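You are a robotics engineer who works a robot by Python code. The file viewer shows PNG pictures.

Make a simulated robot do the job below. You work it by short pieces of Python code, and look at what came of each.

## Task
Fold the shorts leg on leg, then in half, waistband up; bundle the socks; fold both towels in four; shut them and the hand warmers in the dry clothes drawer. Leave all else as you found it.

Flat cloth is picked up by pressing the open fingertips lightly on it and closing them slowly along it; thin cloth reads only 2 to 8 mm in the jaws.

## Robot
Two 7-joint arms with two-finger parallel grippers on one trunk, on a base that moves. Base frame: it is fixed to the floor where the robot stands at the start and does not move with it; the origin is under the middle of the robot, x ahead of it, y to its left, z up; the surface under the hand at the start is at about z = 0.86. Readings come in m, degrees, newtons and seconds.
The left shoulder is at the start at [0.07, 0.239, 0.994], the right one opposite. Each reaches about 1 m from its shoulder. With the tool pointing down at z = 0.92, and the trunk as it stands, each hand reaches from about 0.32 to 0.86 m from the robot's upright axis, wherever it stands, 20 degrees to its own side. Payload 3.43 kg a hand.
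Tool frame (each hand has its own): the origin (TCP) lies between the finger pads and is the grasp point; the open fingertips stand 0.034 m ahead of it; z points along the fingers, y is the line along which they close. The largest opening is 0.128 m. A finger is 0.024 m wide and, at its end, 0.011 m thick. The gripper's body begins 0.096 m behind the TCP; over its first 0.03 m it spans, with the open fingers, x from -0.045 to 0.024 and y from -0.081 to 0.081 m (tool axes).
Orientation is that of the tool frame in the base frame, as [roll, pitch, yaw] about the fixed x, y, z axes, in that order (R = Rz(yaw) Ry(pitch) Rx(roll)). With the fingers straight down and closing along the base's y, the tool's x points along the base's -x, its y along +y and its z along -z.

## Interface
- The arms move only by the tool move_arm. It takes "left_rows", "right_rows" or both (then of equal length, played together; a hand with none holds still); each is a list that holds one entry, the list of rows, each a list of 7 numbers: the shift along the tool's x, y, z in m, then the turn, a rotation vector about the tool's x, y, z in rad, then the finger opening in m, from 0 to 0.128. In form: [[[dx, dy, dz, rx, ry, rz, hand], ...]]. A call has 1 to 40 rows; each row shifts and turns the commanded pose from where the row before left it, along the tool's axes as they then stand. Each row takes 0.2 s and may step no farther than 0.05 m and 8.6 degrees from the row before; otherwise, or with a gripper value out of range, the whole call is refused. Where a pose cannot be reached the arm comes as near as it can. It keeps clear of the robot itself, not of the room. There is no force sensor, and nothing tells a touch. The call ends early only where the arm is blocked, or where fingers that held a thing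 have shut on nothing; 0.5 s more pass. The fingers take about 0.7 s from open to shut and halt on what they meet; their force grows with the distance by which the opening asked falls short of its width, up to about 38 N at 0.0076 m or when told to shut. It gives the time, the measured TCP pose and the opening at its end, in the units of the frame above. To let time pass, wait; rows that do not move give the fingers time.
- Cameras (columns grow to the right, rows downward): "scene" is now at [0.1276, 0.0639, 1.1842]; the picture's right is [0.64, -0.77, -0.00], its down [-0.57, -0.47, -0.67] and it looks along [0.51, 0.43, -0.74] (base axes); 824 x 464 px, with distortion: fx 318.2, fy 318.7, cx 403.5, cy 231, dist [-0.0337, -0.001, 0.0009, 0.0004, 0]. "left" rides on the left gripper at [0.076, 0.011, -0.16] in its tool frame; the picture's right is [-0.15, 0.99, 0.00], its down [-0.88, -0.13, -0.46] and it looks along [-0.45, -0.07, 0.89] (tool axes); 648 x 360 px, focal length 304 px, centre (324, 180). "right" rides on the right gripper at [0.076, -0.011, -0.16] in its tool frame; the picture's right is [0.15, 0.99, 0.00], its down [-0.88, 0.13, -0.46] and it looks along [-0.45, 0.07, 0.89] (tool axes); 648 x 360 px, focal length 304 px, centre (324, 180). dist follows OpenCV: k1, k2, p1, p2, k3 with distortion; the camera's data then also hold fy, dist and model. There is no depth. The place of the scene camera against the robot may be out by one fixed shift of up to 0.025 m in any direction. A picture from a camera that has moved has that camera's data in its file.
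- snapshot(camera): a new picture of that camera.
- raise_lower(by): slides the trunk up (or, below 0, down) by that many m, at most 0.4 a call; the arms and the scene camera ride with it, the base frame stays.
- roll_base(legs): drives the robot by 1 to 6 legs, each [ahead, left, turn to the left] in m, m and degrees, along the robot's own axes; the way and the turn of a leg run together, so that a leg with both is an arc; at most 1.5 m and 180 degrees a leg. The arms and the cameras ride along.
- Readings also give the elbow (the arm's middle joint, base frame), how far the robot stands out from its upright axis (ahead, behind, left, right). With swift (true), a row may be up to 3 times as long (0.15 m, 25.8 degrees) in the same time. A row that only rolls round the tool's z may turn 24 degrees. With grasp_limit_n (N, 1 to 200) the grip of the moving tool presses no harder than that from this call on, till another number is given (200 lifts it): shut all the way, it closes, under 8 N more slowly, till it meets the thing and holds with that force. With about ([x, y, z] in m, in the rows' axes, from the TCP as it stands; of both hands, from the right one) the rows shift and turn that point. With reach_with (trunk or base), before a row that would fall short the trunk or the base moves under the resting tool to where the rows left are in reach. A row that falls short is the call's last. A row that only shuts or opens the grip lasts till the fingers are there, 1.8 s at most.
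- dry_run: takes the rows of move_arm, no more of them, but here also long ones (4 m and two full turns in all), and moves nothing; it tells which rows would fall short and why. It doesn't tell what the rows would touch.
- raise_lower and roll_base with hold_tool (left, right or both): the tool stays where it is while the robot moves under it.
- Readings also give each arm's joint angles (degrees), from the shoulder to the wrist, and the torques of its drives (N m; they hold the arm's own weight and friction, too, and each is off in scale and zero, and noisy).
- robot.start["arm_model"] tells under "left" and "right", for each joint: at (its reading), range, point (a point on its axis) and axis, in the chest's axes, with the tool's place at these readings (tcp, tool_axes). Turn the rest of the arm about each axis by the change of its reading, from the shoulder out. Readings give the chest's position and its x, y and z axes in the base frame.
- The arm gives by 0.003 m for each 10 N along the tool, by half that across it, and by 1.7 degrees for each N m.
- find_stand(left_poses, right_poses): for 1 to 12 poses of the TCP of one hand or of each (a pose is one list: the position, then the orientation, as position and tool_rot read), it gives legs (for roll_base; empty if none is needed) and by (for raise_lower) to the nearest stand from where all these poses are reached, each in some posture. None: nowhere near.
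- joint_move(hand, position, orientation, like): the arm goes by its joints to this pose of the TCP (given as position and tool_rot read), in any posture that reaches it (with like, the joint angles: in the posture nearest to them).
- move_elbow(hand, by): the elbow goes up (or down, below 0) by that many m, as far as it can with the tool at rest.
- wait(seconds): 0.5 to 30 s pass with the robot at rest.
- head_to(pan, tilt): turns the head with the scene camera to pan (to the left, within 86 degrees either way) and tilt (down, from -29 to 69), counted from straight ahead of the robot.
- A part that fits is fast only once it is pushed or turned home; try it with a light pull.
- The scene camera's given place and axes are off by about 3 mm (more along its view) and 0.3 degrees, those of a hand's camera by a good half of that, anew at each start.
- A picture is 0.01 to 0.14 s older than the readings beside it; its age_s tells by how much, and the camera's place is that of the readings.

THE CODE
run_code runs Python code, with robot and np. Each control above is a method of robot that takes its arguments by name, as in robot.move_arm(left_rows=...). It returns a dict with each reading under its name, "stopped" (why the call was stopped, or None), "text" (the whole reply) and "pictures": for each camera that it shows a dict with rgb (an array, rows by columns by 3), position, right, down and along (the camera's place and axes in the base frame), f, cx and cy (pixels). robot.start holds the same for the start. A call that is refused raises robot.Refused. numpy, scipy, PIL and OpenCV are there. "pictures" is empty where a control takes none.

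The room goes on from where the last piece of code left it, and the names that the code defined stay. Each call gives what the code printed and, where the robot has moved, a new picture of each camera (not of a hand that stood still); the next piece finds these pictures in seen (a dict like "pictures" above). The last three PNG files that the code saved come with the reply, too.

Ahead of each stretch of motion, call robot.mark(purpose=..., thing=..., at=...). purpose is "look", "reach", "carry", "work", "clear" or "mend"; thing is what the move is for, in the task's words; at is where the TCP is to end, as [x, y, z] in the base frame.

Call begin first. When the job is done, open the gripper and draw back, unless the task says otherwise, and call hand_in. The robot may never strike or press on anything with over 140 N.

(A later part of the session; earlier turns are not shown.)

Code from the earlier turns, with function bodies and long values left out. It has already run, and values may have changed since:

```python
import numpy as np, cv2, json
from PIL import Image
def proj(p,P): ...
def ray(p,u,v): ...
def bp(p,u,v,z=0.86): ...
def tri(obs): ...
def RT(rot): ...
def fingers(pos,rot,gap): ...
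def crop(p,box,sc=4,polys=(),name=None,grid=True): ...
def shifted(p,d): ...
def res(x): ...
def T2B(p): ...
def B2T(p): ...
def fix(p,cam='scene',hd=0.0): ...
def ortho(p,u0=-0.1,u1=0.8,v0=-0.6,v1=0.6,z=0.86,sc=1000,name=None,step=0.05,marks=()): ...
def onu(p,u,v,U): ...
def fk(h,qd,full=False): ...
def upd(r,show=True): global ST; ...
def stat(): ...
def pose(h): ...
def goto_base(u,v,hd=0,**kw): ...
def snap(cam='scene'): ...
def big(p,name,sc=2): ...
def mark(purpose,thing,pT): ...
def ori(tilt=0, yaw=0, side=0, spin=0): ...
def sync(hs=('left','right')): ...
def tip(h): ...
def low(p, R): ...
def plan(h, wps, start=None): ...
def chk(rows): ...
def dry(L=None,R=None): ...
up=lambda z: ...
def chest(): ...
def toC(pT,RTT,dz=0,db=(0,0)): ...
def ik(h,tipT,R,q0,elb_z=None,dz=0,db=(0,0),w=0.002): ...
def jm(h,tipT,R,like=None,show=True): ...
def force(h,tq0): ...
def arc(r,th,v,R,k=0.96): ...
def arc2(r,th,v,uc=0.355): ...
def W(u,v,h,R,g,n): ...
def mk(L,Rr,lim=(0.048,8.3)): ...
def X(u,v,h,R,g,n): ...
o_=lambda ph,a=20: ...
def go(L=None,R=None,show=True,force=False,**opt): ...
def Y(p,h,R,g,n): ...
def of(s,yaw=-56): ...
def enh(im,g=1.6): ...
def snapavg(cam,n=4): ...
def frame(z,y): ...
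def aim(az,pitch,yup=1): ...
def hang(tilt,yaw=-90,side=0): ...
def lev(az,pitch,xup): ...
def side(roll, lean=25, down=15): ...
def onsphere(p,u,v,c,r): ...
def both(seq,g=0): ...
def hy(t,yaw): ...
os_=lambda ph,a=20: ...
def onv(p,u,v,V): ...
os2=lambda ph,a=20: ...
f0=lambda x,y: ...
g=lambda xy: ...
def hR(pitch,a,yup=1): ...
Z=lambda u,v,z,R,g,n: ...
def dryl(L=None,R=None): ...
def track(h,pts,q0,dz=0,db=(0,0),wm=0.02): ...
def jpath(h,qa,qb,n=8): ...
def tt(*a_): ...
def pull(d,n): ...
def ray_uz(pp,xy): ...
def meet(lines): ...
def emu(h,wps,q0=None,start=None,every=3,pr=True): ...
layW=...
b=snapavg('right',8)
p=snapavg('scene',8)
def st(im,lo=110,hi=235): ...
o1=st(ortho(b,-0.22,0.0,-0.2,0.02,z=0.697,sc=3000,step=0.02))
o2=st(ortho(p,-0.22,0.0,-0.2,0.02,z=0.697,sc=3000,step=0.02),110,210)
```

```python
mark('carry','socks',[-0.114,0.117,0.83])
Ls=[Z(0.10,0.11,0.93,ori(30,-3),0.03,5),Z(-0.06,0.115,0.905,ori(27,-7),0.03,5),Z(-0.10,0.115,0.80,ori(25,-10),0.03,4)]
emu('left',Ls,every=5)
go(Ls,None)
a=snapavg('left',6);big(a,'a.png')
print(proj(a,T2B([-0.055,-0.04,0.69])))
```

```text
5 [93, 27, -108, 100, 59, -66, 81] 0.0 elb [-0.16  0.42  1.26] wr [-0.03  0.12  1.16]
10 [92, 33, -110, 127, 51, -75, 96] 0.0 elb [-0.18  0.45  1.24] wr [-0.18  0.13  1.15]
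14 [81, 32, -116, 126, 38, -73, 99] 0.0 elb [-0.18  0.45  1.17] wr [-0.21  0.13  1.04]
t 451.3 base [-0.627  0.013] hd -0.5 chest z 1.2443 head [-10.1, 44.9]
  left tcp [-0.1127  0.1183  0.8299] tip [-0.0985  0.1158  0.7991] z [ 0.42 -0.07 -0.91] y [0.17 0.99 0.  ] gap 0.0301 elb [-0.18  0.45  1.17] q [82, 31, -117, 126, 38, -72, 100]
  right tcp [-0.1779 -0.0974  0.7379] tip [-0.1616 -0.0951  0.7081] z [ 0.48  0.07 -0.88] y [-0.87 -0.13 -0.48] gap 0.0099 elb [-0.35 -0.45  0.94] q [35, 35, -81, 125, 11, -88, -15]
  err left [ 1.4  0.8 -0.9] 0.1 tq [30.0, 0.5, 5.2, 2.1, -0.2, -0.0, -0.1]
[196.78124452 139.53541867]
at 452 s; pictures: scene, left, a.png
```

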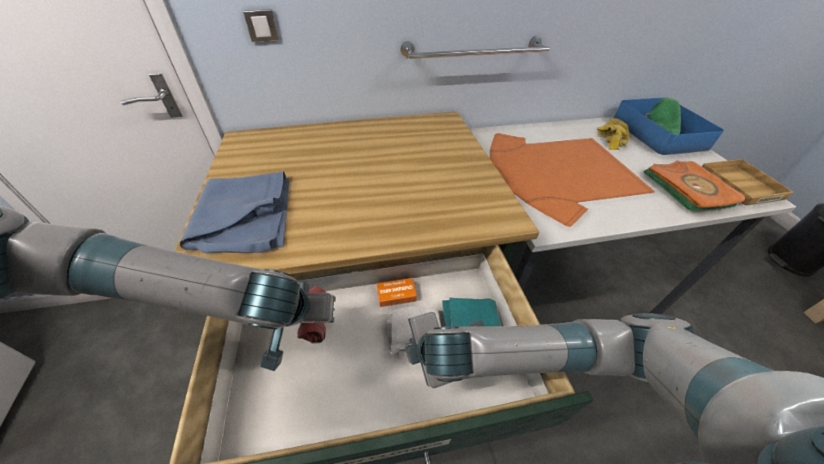

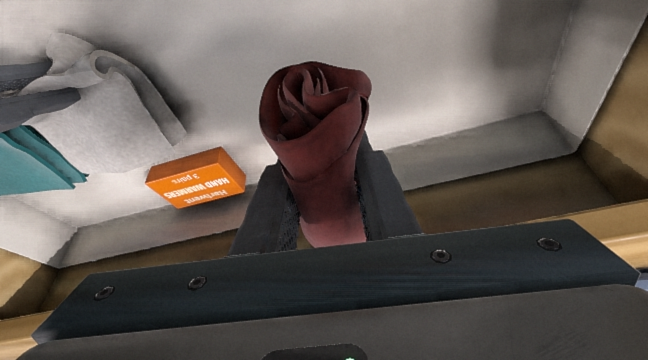

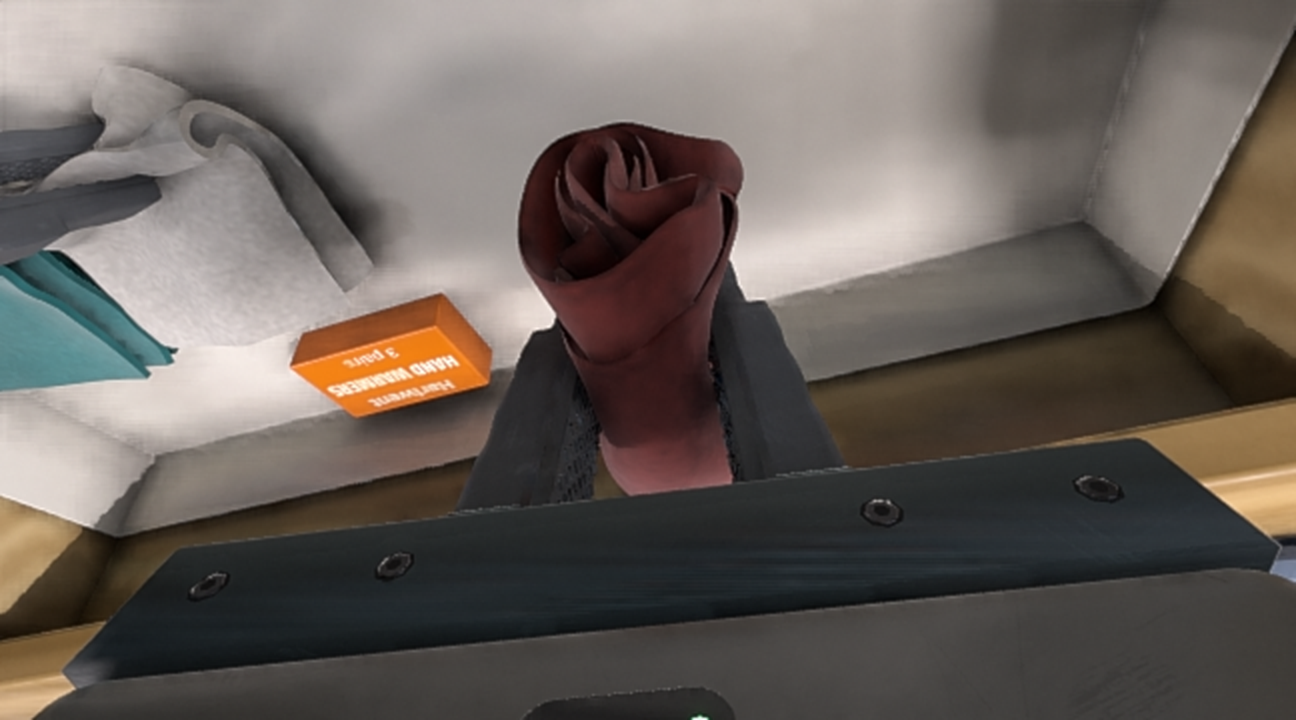

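```python
a=snapavg('left',10)
im=a['rgb'][15:195,0:230][::-1,::-1]
Image.fromarray(st(im,40,200)).resize((230*6,180*6),Image.LANCZOS).save('a.png')
```

```text
at 452 s; pictures: a.png
```

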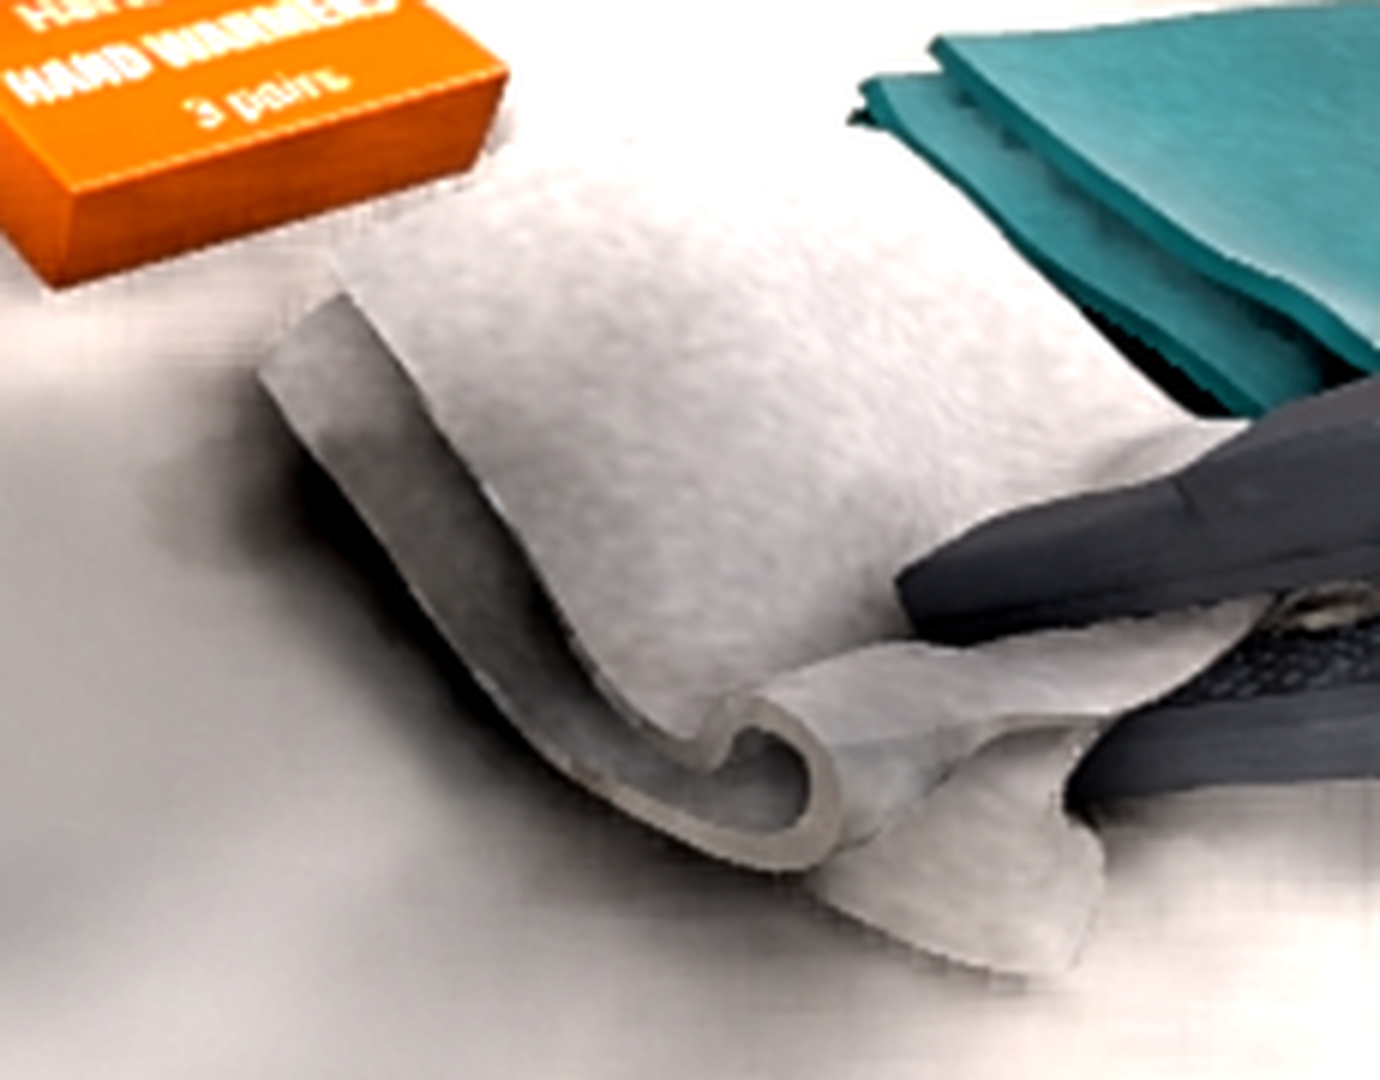

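```python
mark('mend','white towel',[-0.125,-0.07,0.84])
go(None,[Z(-0.14,-0.088,0.76,aim(9,56,-1),0,3),Z(-0.10,-0.07,0.815,aim(8,48,-1),0,4)])
a=snapavg('left',8);b=snapavg('right',4)
im=a['rgb'][20:260,0:260][::-1,::-1]
Image.fromarray(st(im,30,210)).resize((260*4,240*4),Image.LANCZOS).save('a.png')
crop(b,(240,0,500,240),4,name='b.png')
```

```text
t 454.8 base [-0.627  0.013] hd -0.5 chest z 1.2442 head [-10.1, 44.9]
  left tcp [-0.1128  0.1186  0.8299] tip [-0.0986  0.1161  0.7991] z [ 0.42 -0.07 -0.91] y [0.17 0.99 0.  ] gap 0.0301 elb [-0.18  0.45  1.17] q [82, 31, -117, 126, 38, -72, 100]
  right tcp [-0.1224 -0.0739  0.8407] tip [-0.0999 -0.0707  0.8154] z [ 0.66  0.09 -0.74] y [-0.74 -0.11 -0.67] gap 0.0099 elb [-0.31 -0.43  0.96] q [41, 32, -78, 131, 6, -94, -16]
  err right [ 0.1 -0.8  0.4] 0.4 tq [22.9, 2.6, 5.8, 3.9, -1.0, 0.2, 0.0]
at 456 s; pictures: scene, right, a.png, b.png
```

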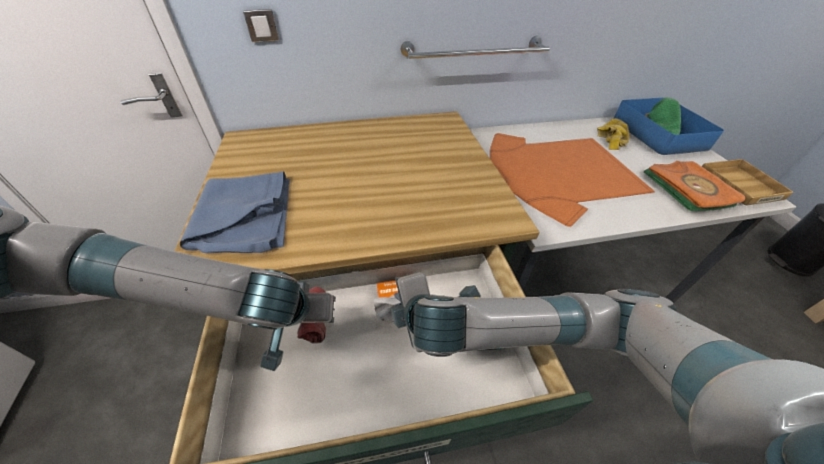

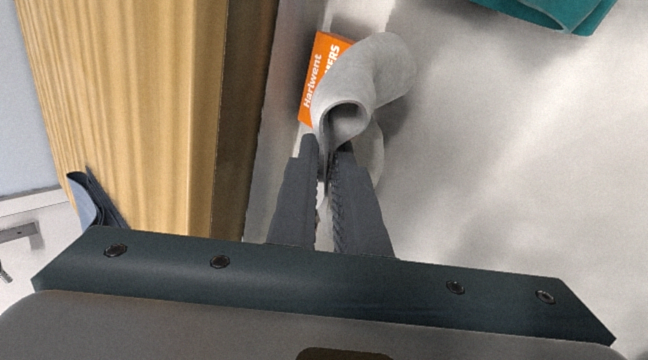

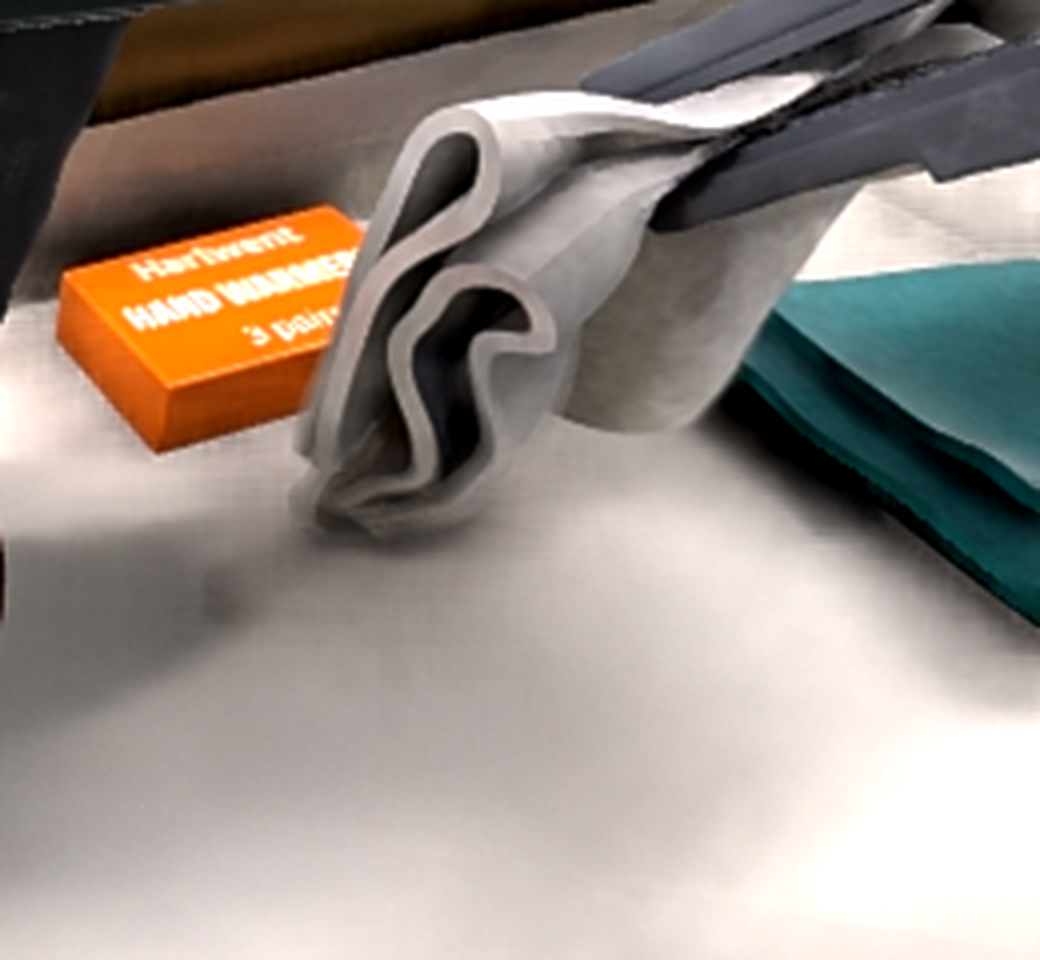

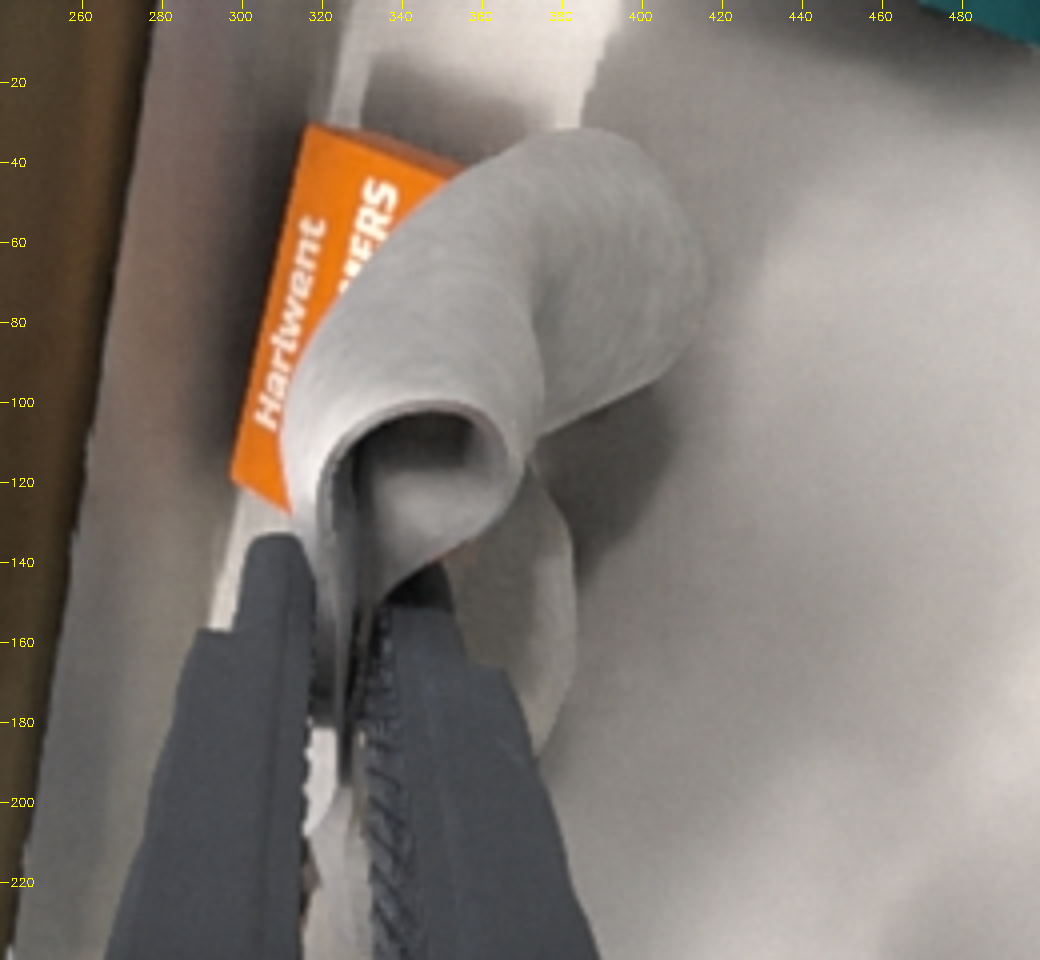

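```python
mark('mend','white towel',[-0.198,-0.097,0.742])
lay2=[Z(-0.085,-0.022,0.818,aim(9,46,-1),0,3),Z(-0.087,-0.024,0.80,aim(9,46,-1),0,2),Z(-0.12,-0.05,0.782,aim(9,48,-1),0,3),Z(-0.155,-0.075,0.748,aim(8,55,-1),0,3),Z(-0.183,-0.095,0.714,aim(7,64,-1),0,3)]
emu('right',lay2)
go([Z(-0.13,0.15,0.77,ori(25,-14),0.03,3),Z(-0.13,0.15,0.77,ori(25,-14),0.03,11)],lay2)
a=snapavg('left',8);b=snapavg('right',4)
im=a['rgb'][15:215,0:260][::-1,::-1]
Image.fromarray(st(im,30,220)).resize((260*5,200*5),Image.LANCZOS).save('a.png')
crop(b,(160,0,420,240),4,name='b.png')
```

```text
3 [42, 25, -79, 126, 4, -95, -16] 0.0 elb [-0.29 -0.38  0.95] wr [-0.27 -0.05  1.01]
6 [40, 26, -80, 125, 2, -92, -15] 0.0 elb [-0.3  -0.39  0.94] wr [-0.28 -0.06  0.99]
9 [37, 30, -81, 129, 3, -93, -14] 0.0 elb [-0.33 -0.42  0.94] wr [-0.3  -0.08  0.98]
12 [35, 33, -81, 129, 8, -92, -14] 0.0 elb [-0.34 -0.44  0.94] wr [-0.31 -0.1   0.97]
14 [34, 34, -80, 127, 14, -92, -14] 0.0 elb [-0.35 -0.44  0.94] wr [-0.3  -0.11  0.96]
t 458.9 base [-0.627  0.013] hd -0.5 chest z 1.2441 head [-10.1, 44.9]
  left tcp [-0.1426  0.1543  0.7997] tip [-0.1287  0.1508  0.7689] z [ 0.41 -0.1  -0.91] y [ 0.24  0.97 -0.  ] gap 0.0301 elb [-0.21  0.49  1.16] q [78, 37, -120, 129, 30, -70, 97]
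  right tcp [-0.1974 -0.0982  0.7452] tip [-0.1826 -0.0965  0.7146] z [ 0.44  0.05 -0.9 ] y [-0.89 -0.12 -0.44] gap 0.0099 elb [-0.35 -0.45  0.94] q [35, 34, -81, 128, 14, -92, -14]
  err left [ 1.3  0.8 -1.1] 0.3 tq [28.1, 0.7, 5.0, 3.0, -0.2, -0.1, -0.1]
  err right [ 0.4 -1.4  0.6] 0.4 tq [18.6, 4.6, 4.4, 4.1, -0.4, -0.4, 0.2]
at 460 s; pictures: scene, right, left, a.png, b.png
```

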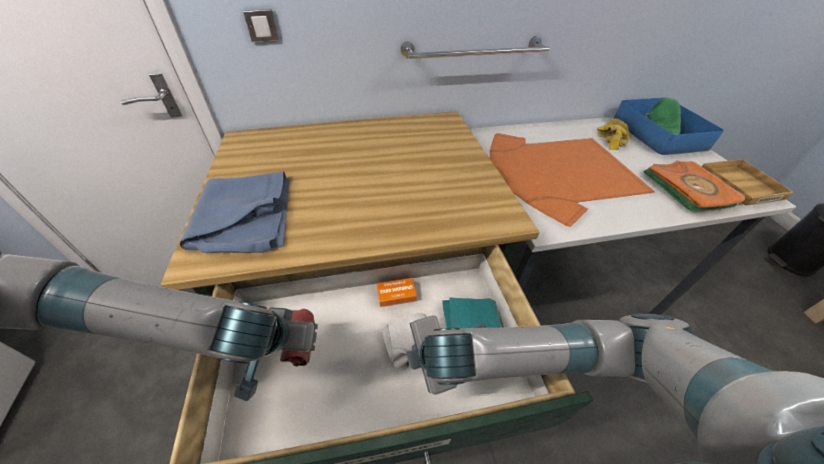

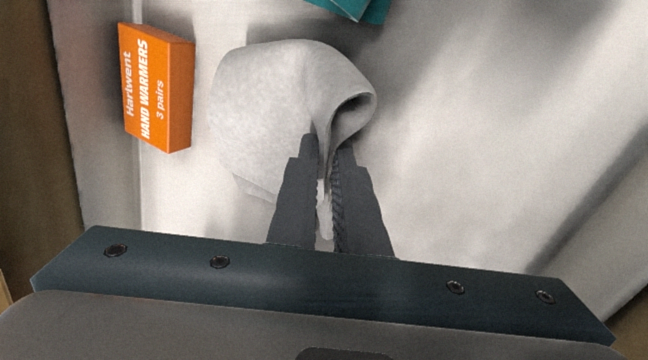

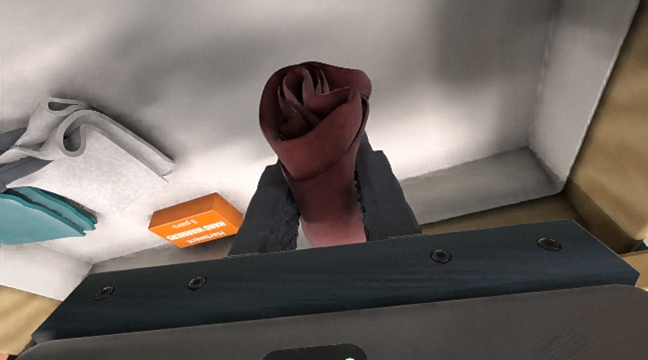

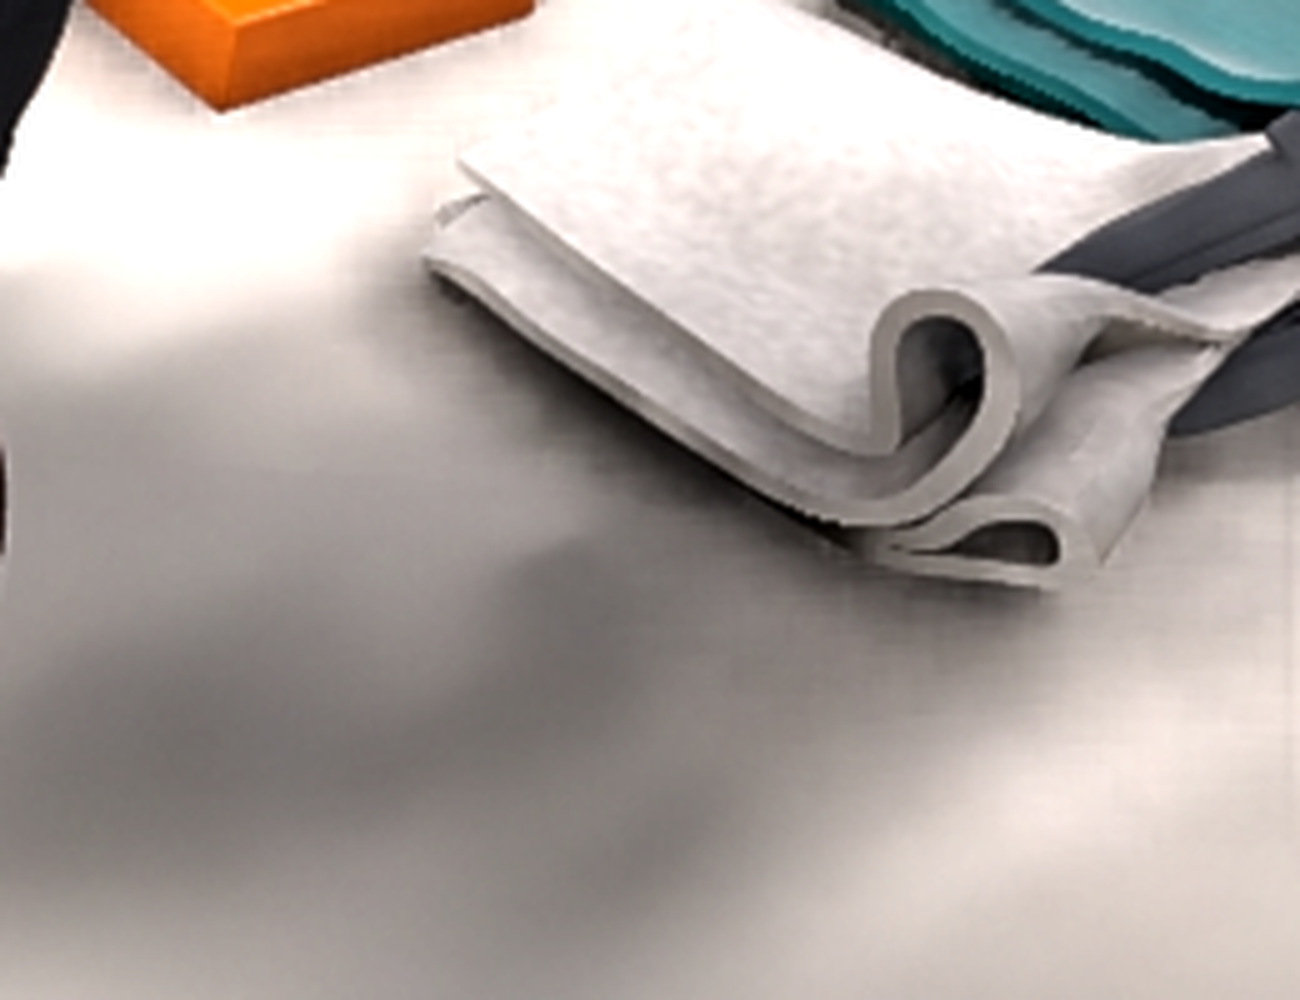

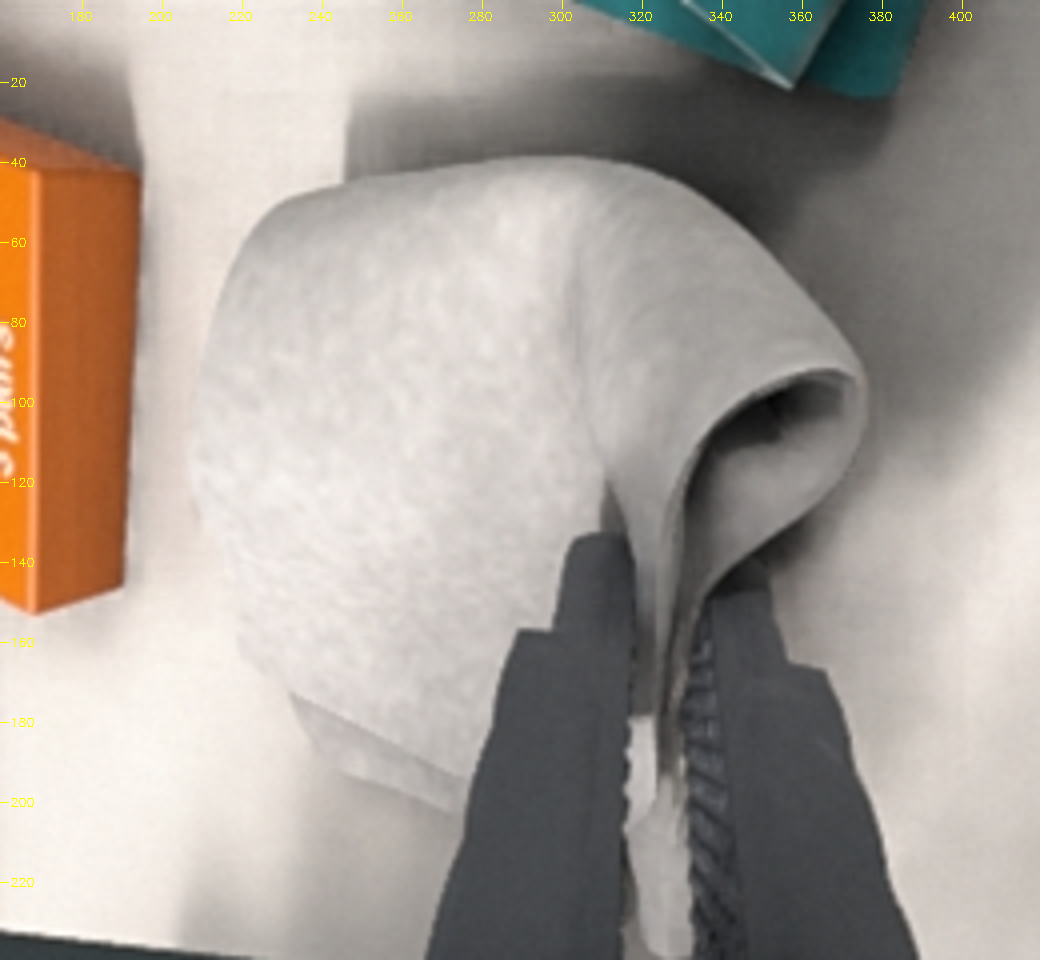

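```python
p=snapavg('scene',8)
o1=st(ortho(b,-0.24,-0.02,-0.2,0.04,z=0.70,sc=2500,step=0.02));o2=st(ortho(a,-0.24,-0.02,-0.2,0.04,z=0.70,sc=2500,step=0.02),100,250)
Image.fromarray(np.hstack([o1,o2])).save('o.png')
im=a['rgb'][80:240,0:200][::-1,::-1]
Image.fromarray(st(im,130,255)).resize((200*6,160*6),Image.LANCZOS).save('a.png')
```

```text
at 462 s; pictures: o.png, a.png
```

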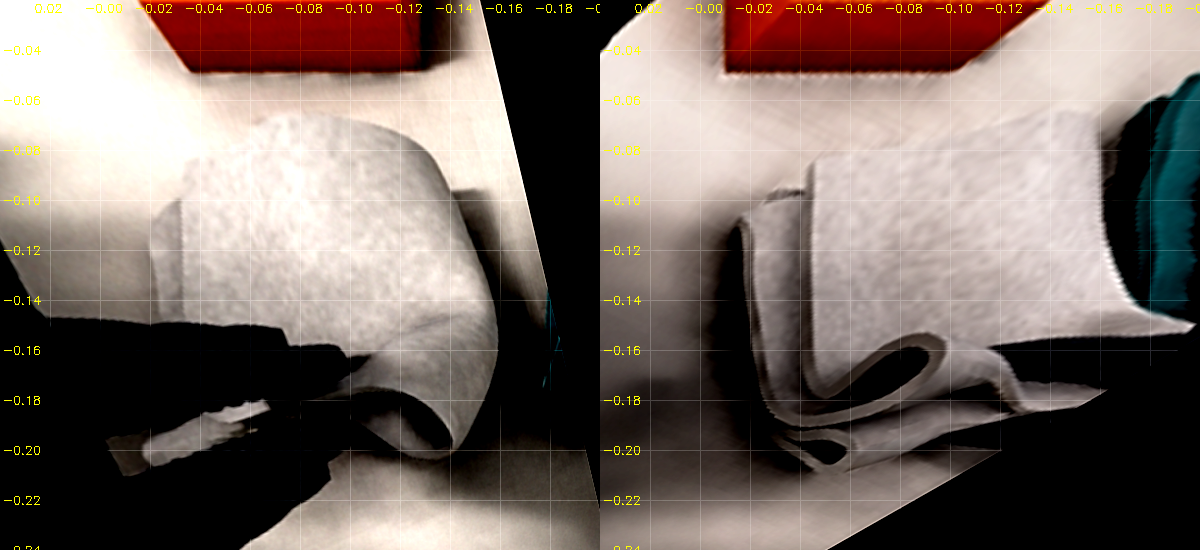

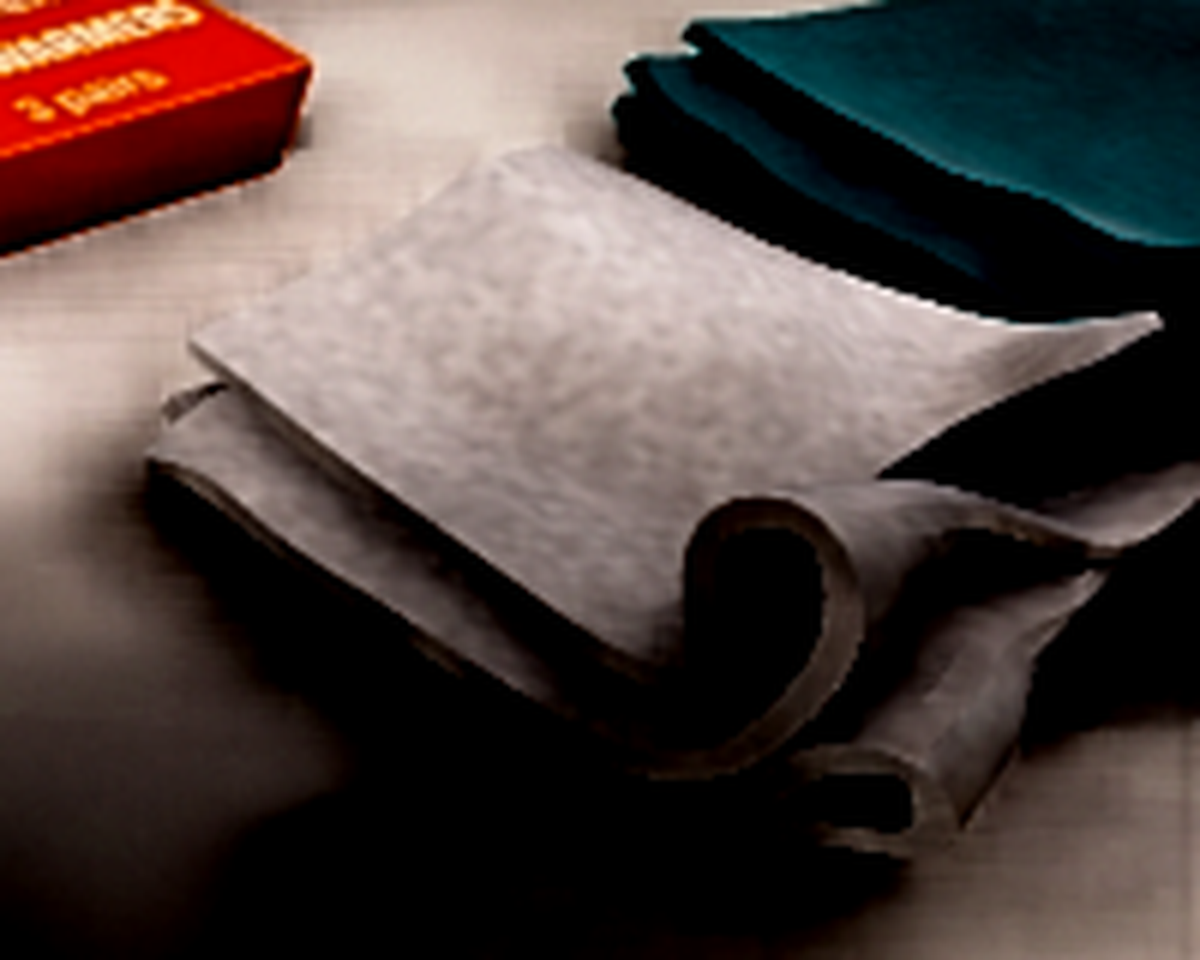

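```python
mark('clear','white towel',[-0.19,-0.115,0.825])
rel=[Z(-0.185,-0.095,0.713,aim(7,65,-1),0.03,2),Z(-0.205,-0.097,0.722,aim(7,70,-1),0.034,2),Z(-0.213,-0.099,0.758,aim(7,68,-1),0.04,2),Z(-0.175,-0.115,0.795,aim(9,54,-1),0.05,3)]
emu('right',rel)
go(None,rel)
a=snapavg('left',8);b=snapavg('right',6)
im=a['rgb'][60:240,0:220][::-1,::-1]
Image.fromarray(st(im,80,250)).resize((220*5,180*5),Image.LANCZOS).save('a.png')
o1=st(ortho(b,-0.26,-0.02,-0.2,0.04,z=0.70,sc=2500,step=0.02),80,250);o2=st(ortho(a,-0.26,-0.02,-0.2,0.04,z=0.70,sc=2500,step=0.02),80,250)
Image.fromarray(np.hstack([o1,o2])).save('o.png')
```

```text
3 [35, 34, -80, 128, 19, -93, -14] 0.0 elb [-0.34 -0.44  0.94] wr [-0.3  -0.11  0.97]
6 [37, 34, -78, 135, 22, -101, -12] 0.0 elb [-0.34 -0.44  0.95] wr [-0.31 -0.11  1.01]
9 [37, 39, -81, 139, 8, -96, -13] 0.0 elb [-0.35 -0.47  0.96] wr [-0.33 -0.14  1.01]
t 464.1 base [-0.627  0.013] hd -0.5 chest z 1.2441 head [-10.1, 44.9]
  left tcp [-0.1426  0.1544  0.7997] tip [-0.1287  0.1509  0.7689] z [ 0.41 -0.1  -0.91] y [ 0.24  0.97 -0.  ] gap 0.0301 elb [-0.21  0.49  1.16] q [78, 37, -120, 129, 30, -70, 97]
  right tcp [-0.1941 -0.1194  0.823 ] tip [-0.1745 -0.1165  0.7954] z [ 0.58  0.09 -0.81] y [-0.8  -0.13 -0.58] gap 0.0499 elb [-0.35 -0.47  0.97] q [37, 39, -80, 140, 8, -96, -14]
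  err right [ 0.6 -1.3  0.5] 0.5 tq [18.0, 5.6, 4.7, 3.5, -0.7, 0.0, 0.1]
at 464 s; pictures: scene, right, a.png, o.png
```

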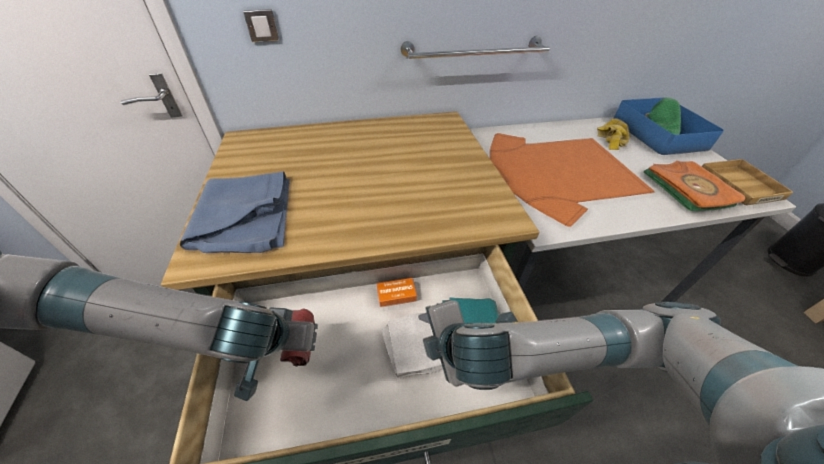

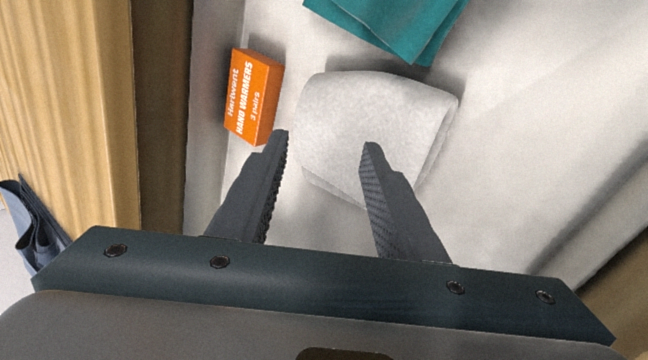

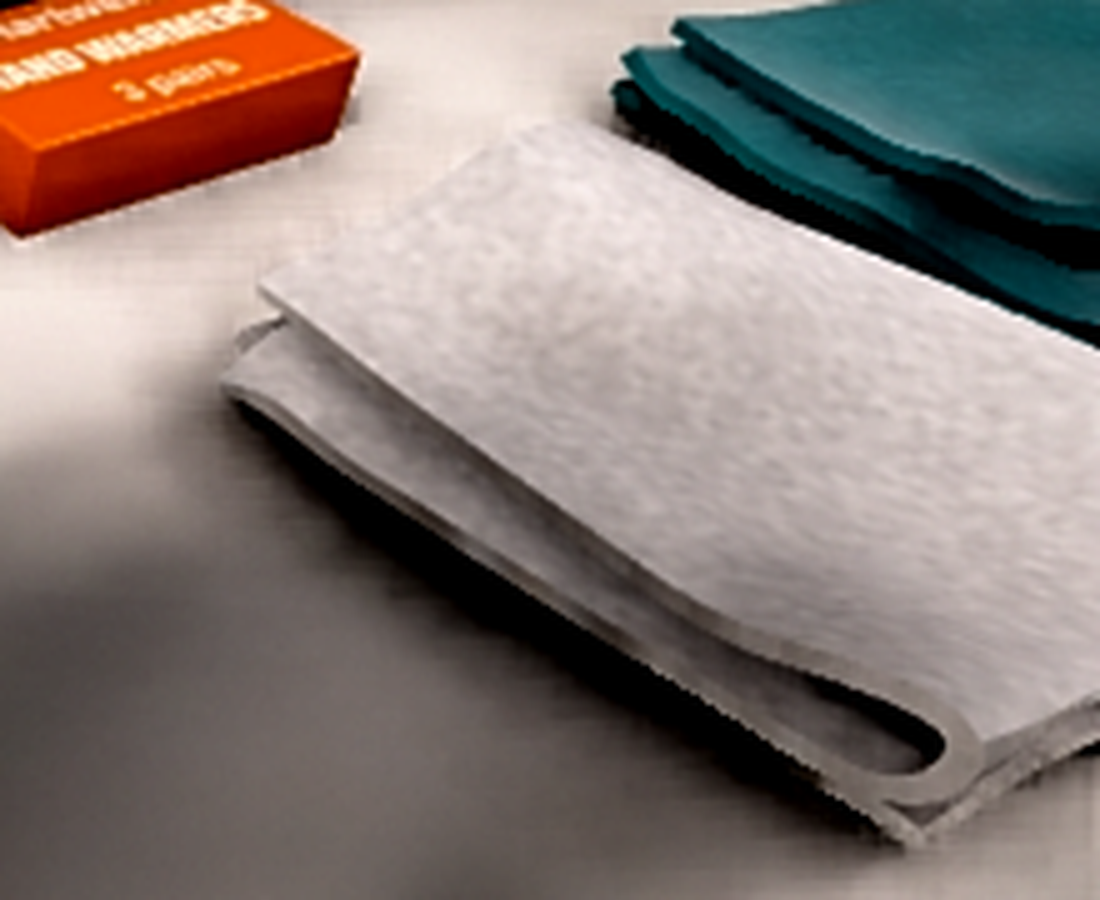

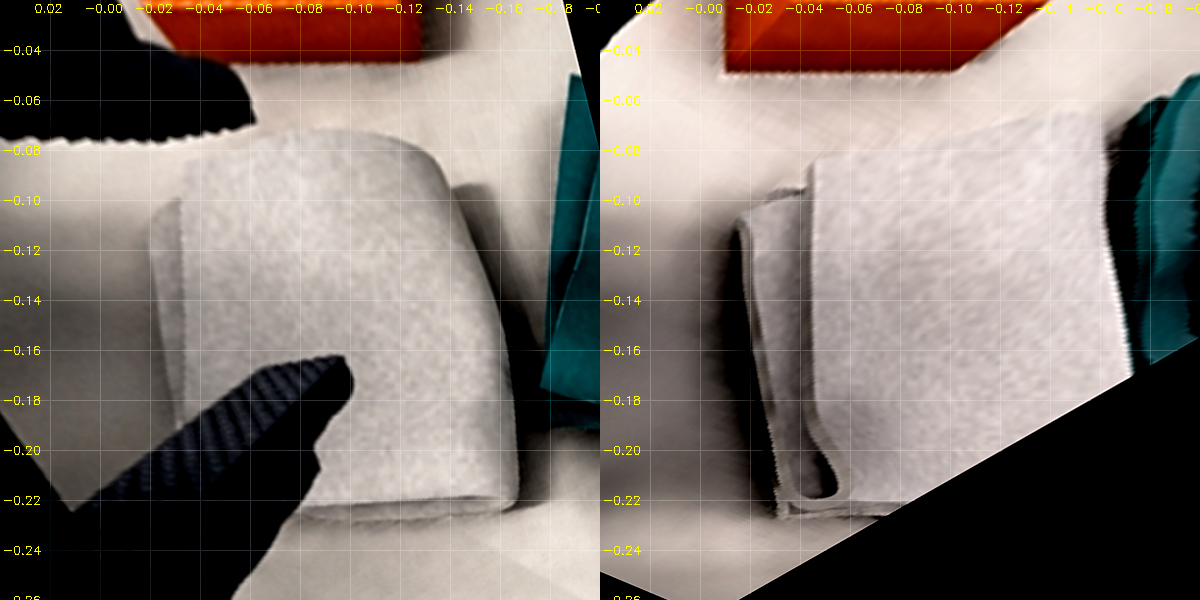

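```python
mark('carry','socks',[-0.27,-0.086,0.729])
Rr=[Z(-0.11,-0.19,0.835,aim(12,36,-1),0.06,4),Z(-0.075,-0.235,0.87,aim(14,22,-1),0.07,4)]
Ls=[Z(-0.17,0.11,0.785,ori(22,-40),0.03,5),Z(-0.225,0.01,0.78,ori(18,-70),0.03,5),Z(-0.263,-0.075,0.75,ori(15,-90),0.03,4),Z(-0.268,-0.095,0.70,ori(15,-90),0.03,4)]
emu('right',Rr,every=4);emu('left',Ls,every=4)
dry(Ls,Rr)
```

```text
4 [35, 55, -79, 138, -9, -72, -12] 0.0 elb [-0.4  -0.56  1.02] wr [-0.32 -0.24  0.99]
8 [31, 63, -76, 133, -27, -56, -2] 0.0 elb [-0.44 -0.6   1.06] wr [-0.32 -0.3   0.97]
4 [84, 36, -125, 131, 34, -60, 81] 0.0 elb [-0.2   0.48  1.19] wr [-0.25  0.18  1.03]
8 [88, 26, -129, 130, 40, -53, 66] 0.0 elb [-0.16  0.41  1.21] wr [-0.25  0.13  1.04]
12 [89, 8, -130, 124, 48, -47, 53] 0.0 elb [-0.13  0.28  1.22] wr [-0.26  0.04  1.03]
16 [86, -1, -132, 115, 52, -43, 45] 0.0 elb [-0.13  0.21  1.2 ] wr [-0.27 -0.02  0.99]
18 [83, -2, -134, 111, 50, -42, 45] 0.0 elb [-0.14  0.21  1.17] wr [-0.27 -0.03  0.96]
{'left_rows': (18, np.float64(0.029), np.float64(6.1)), 'right_rows': (18, np.float64(0.03), np.float64(4.6))}
every row is in reach
at 464 s; pictures: scene
```

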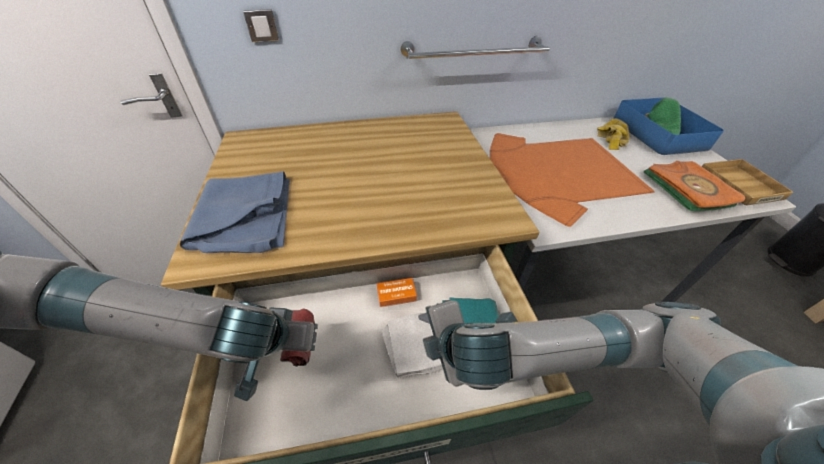

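```python
Rs=ori(13,-90)
Ls=[Z(-0.17,0.11,0.785,ori(22,-40),0.03,5),Z(-0.225,0.01,0.78,ori(18,-70),0.03,5),Z(-0.26,-0.075,0.75,Rs,0.03,4),Z(-0.264,-0.098,0.70,Rs,0.03,4)]
go(Ls,Rr)
a=snapavg('left',4);big(a,'a.png')
p=snapavg('scene',4);crop(p,(340,260,560,440),5,name='c.png')
```

```text
t 469.1 base [-0.627  0.013] hd -0.5 chest z 1.2438 head [-10.1, 44.9]
  left tcp [-0.2627 -0.0901  0.7316] tip [-0.2628 -0.0978  0.6985] z [-0.   -0.23 -0.97] y [ 1. -0. -0.] gap 0.0299 elb [-0.14  0.22  1.15] q [80, -1, -129, 110, 54, -48, 38]
  right tcp [-0.1052 -0.2437  0.8839] tip [-0.0746 -0.236   0.8712] z [ 0.9   0.22 -0.37] y [-0.36 -0.09 -0.93] gap 0.0708 elb [-0.45 -0.6   1.06] q [30, 63, -76, 134, -27, -56, -2]
  err left [ 1.3  0.3 -1.5] 0.1 tq [30.9, -0.9, 5.0, 1.9, -0.0, 0.2, -0.1]
  err right [ 0.4 -1.   1.2] 0.2 tq [15.4, 14.7, 5.0, 3.2, -0.7, 0.0, 0.0]
at 469 s; pictures: scene, right, left, a.png, c.png
```

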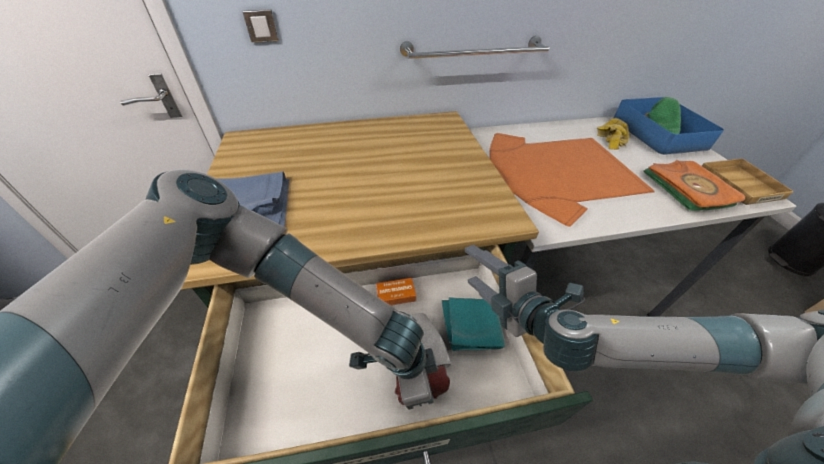

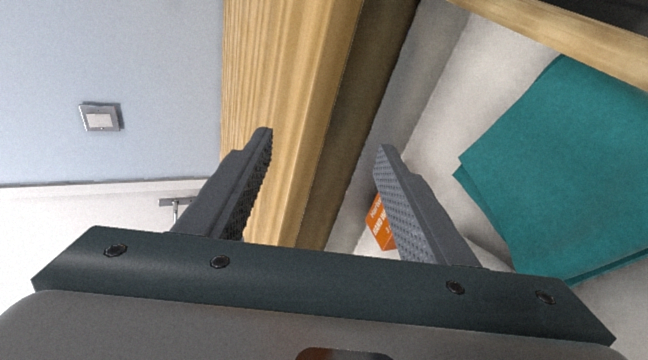

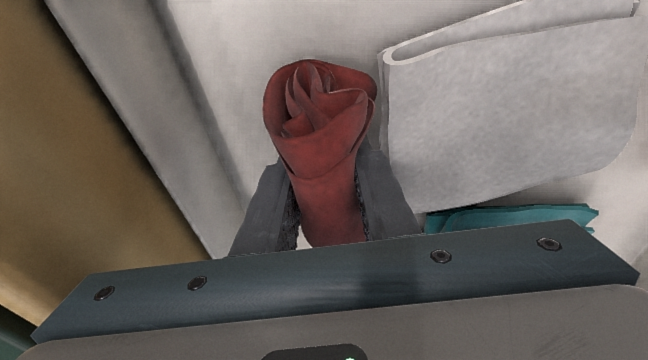

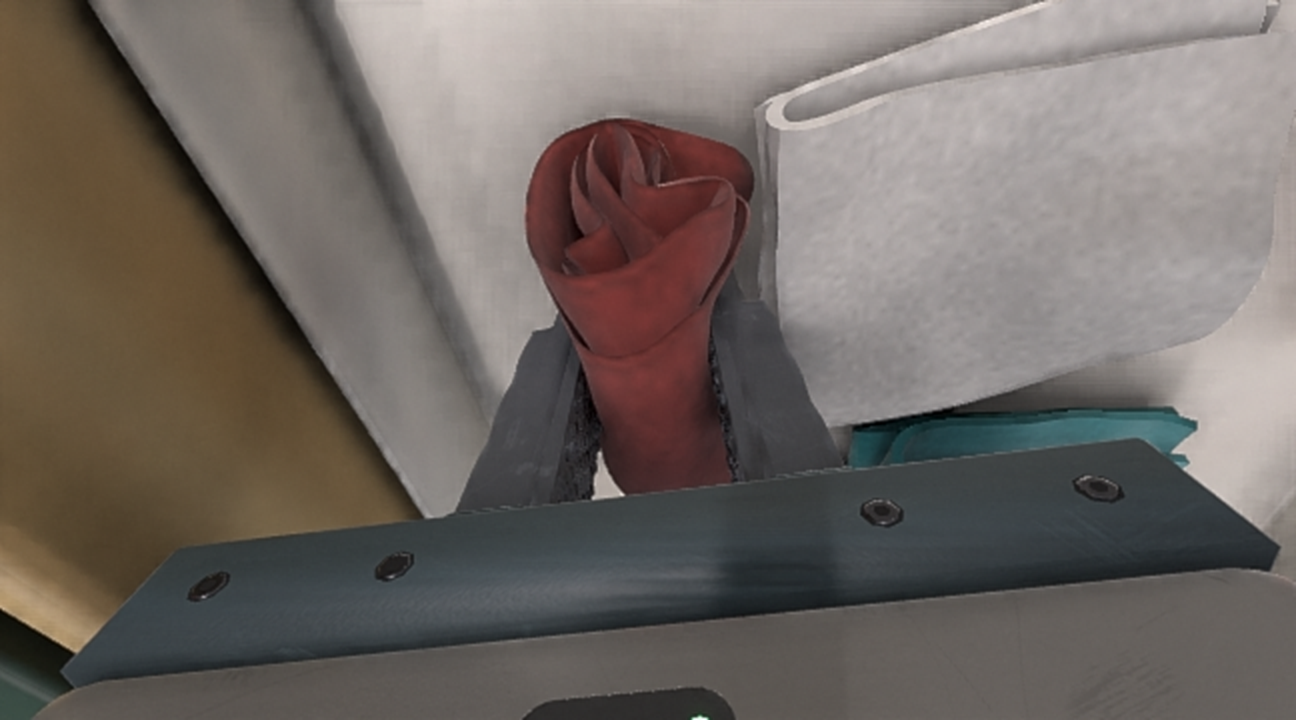

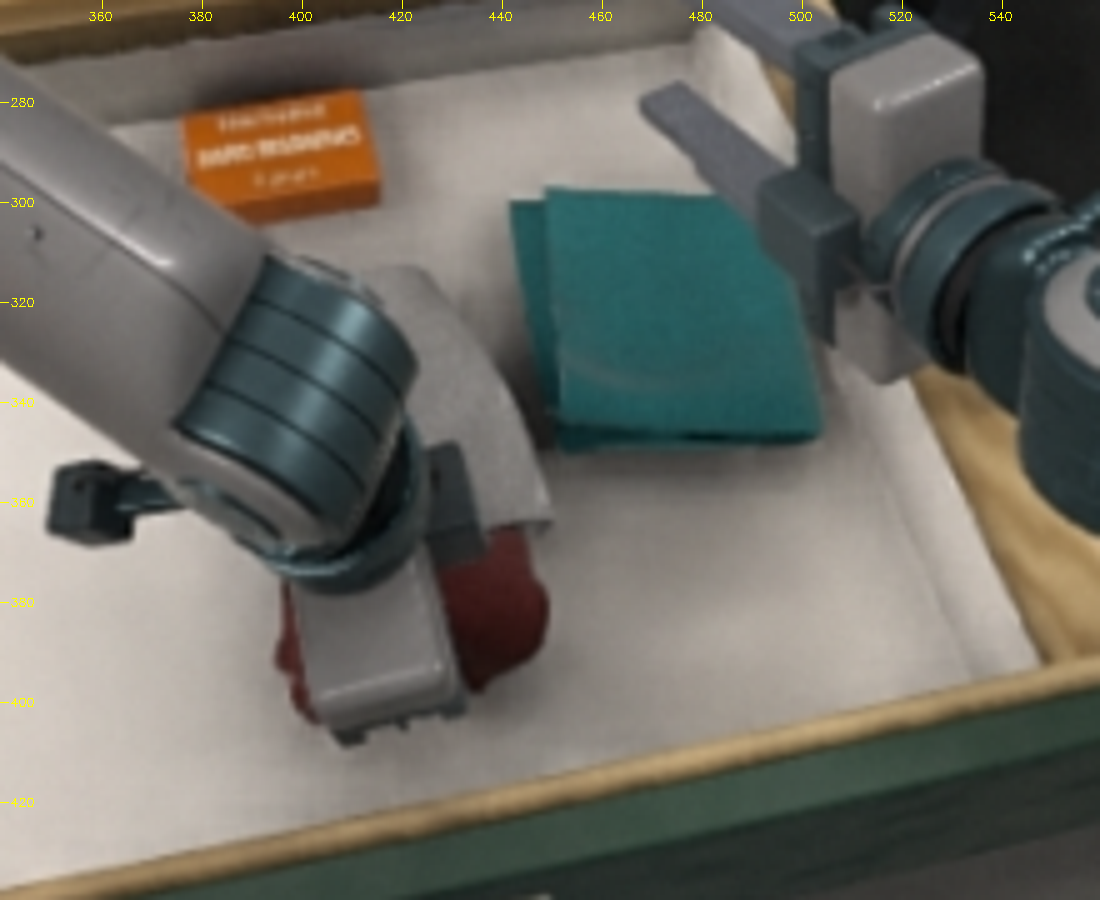

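```python
mark('clear','socks',[-0.215,-0.01,0.87])
go([Z(-0.264,-0.098,0.698,Rs,0.064,4),Z(-0.263,-0.094,0.725,Rs,0.072,2),Z(-0.26,-0.082,0.775,Rs,0.078,2),Z(-0.215,-0.02,0.835,ori(15,-82),0.09,3)],None)
a=snapavg('left',4);big(a,'a.png')
p=snapavg('scene',4);crop(p,(340,260,560,440),5,name='c.png')
```

```text
t 472.1 base [-0.627  0.013] hd -0.5 chest z 1.2439 head [-10.1, 44.9]
  left tcp [-0.215  -0.0118  0.8669] tip [-0.2138 -0.0205  0.8341] z [ 0.03 -0.26 -0.97] y [ 0.99  0.14 -0.  ] gap 0.0897 elb [-0.14  0.33  1.27] q [96, 14, -124, 126, 64, -48, 38]
  right tcp [-0.1048 -0.2439  0.8833] tip [-0.0742 -0.2363  0.8706] z [ 0.9   0.22 -0.37] y [-0.36 -0.09 -0.93] gap 0.0708 elb [-0.45 -0.6   1.06] q [30, 63, -76, 134, -27, -56, -2]
  err left [ 1.3 -0.5 -0.9] 0.1 tq [32.4, 0.5, 5.0, 1.2, 0.0, 0.4, -0.1]
at 472 s; pictures: scene, left, a.png, c.png
```

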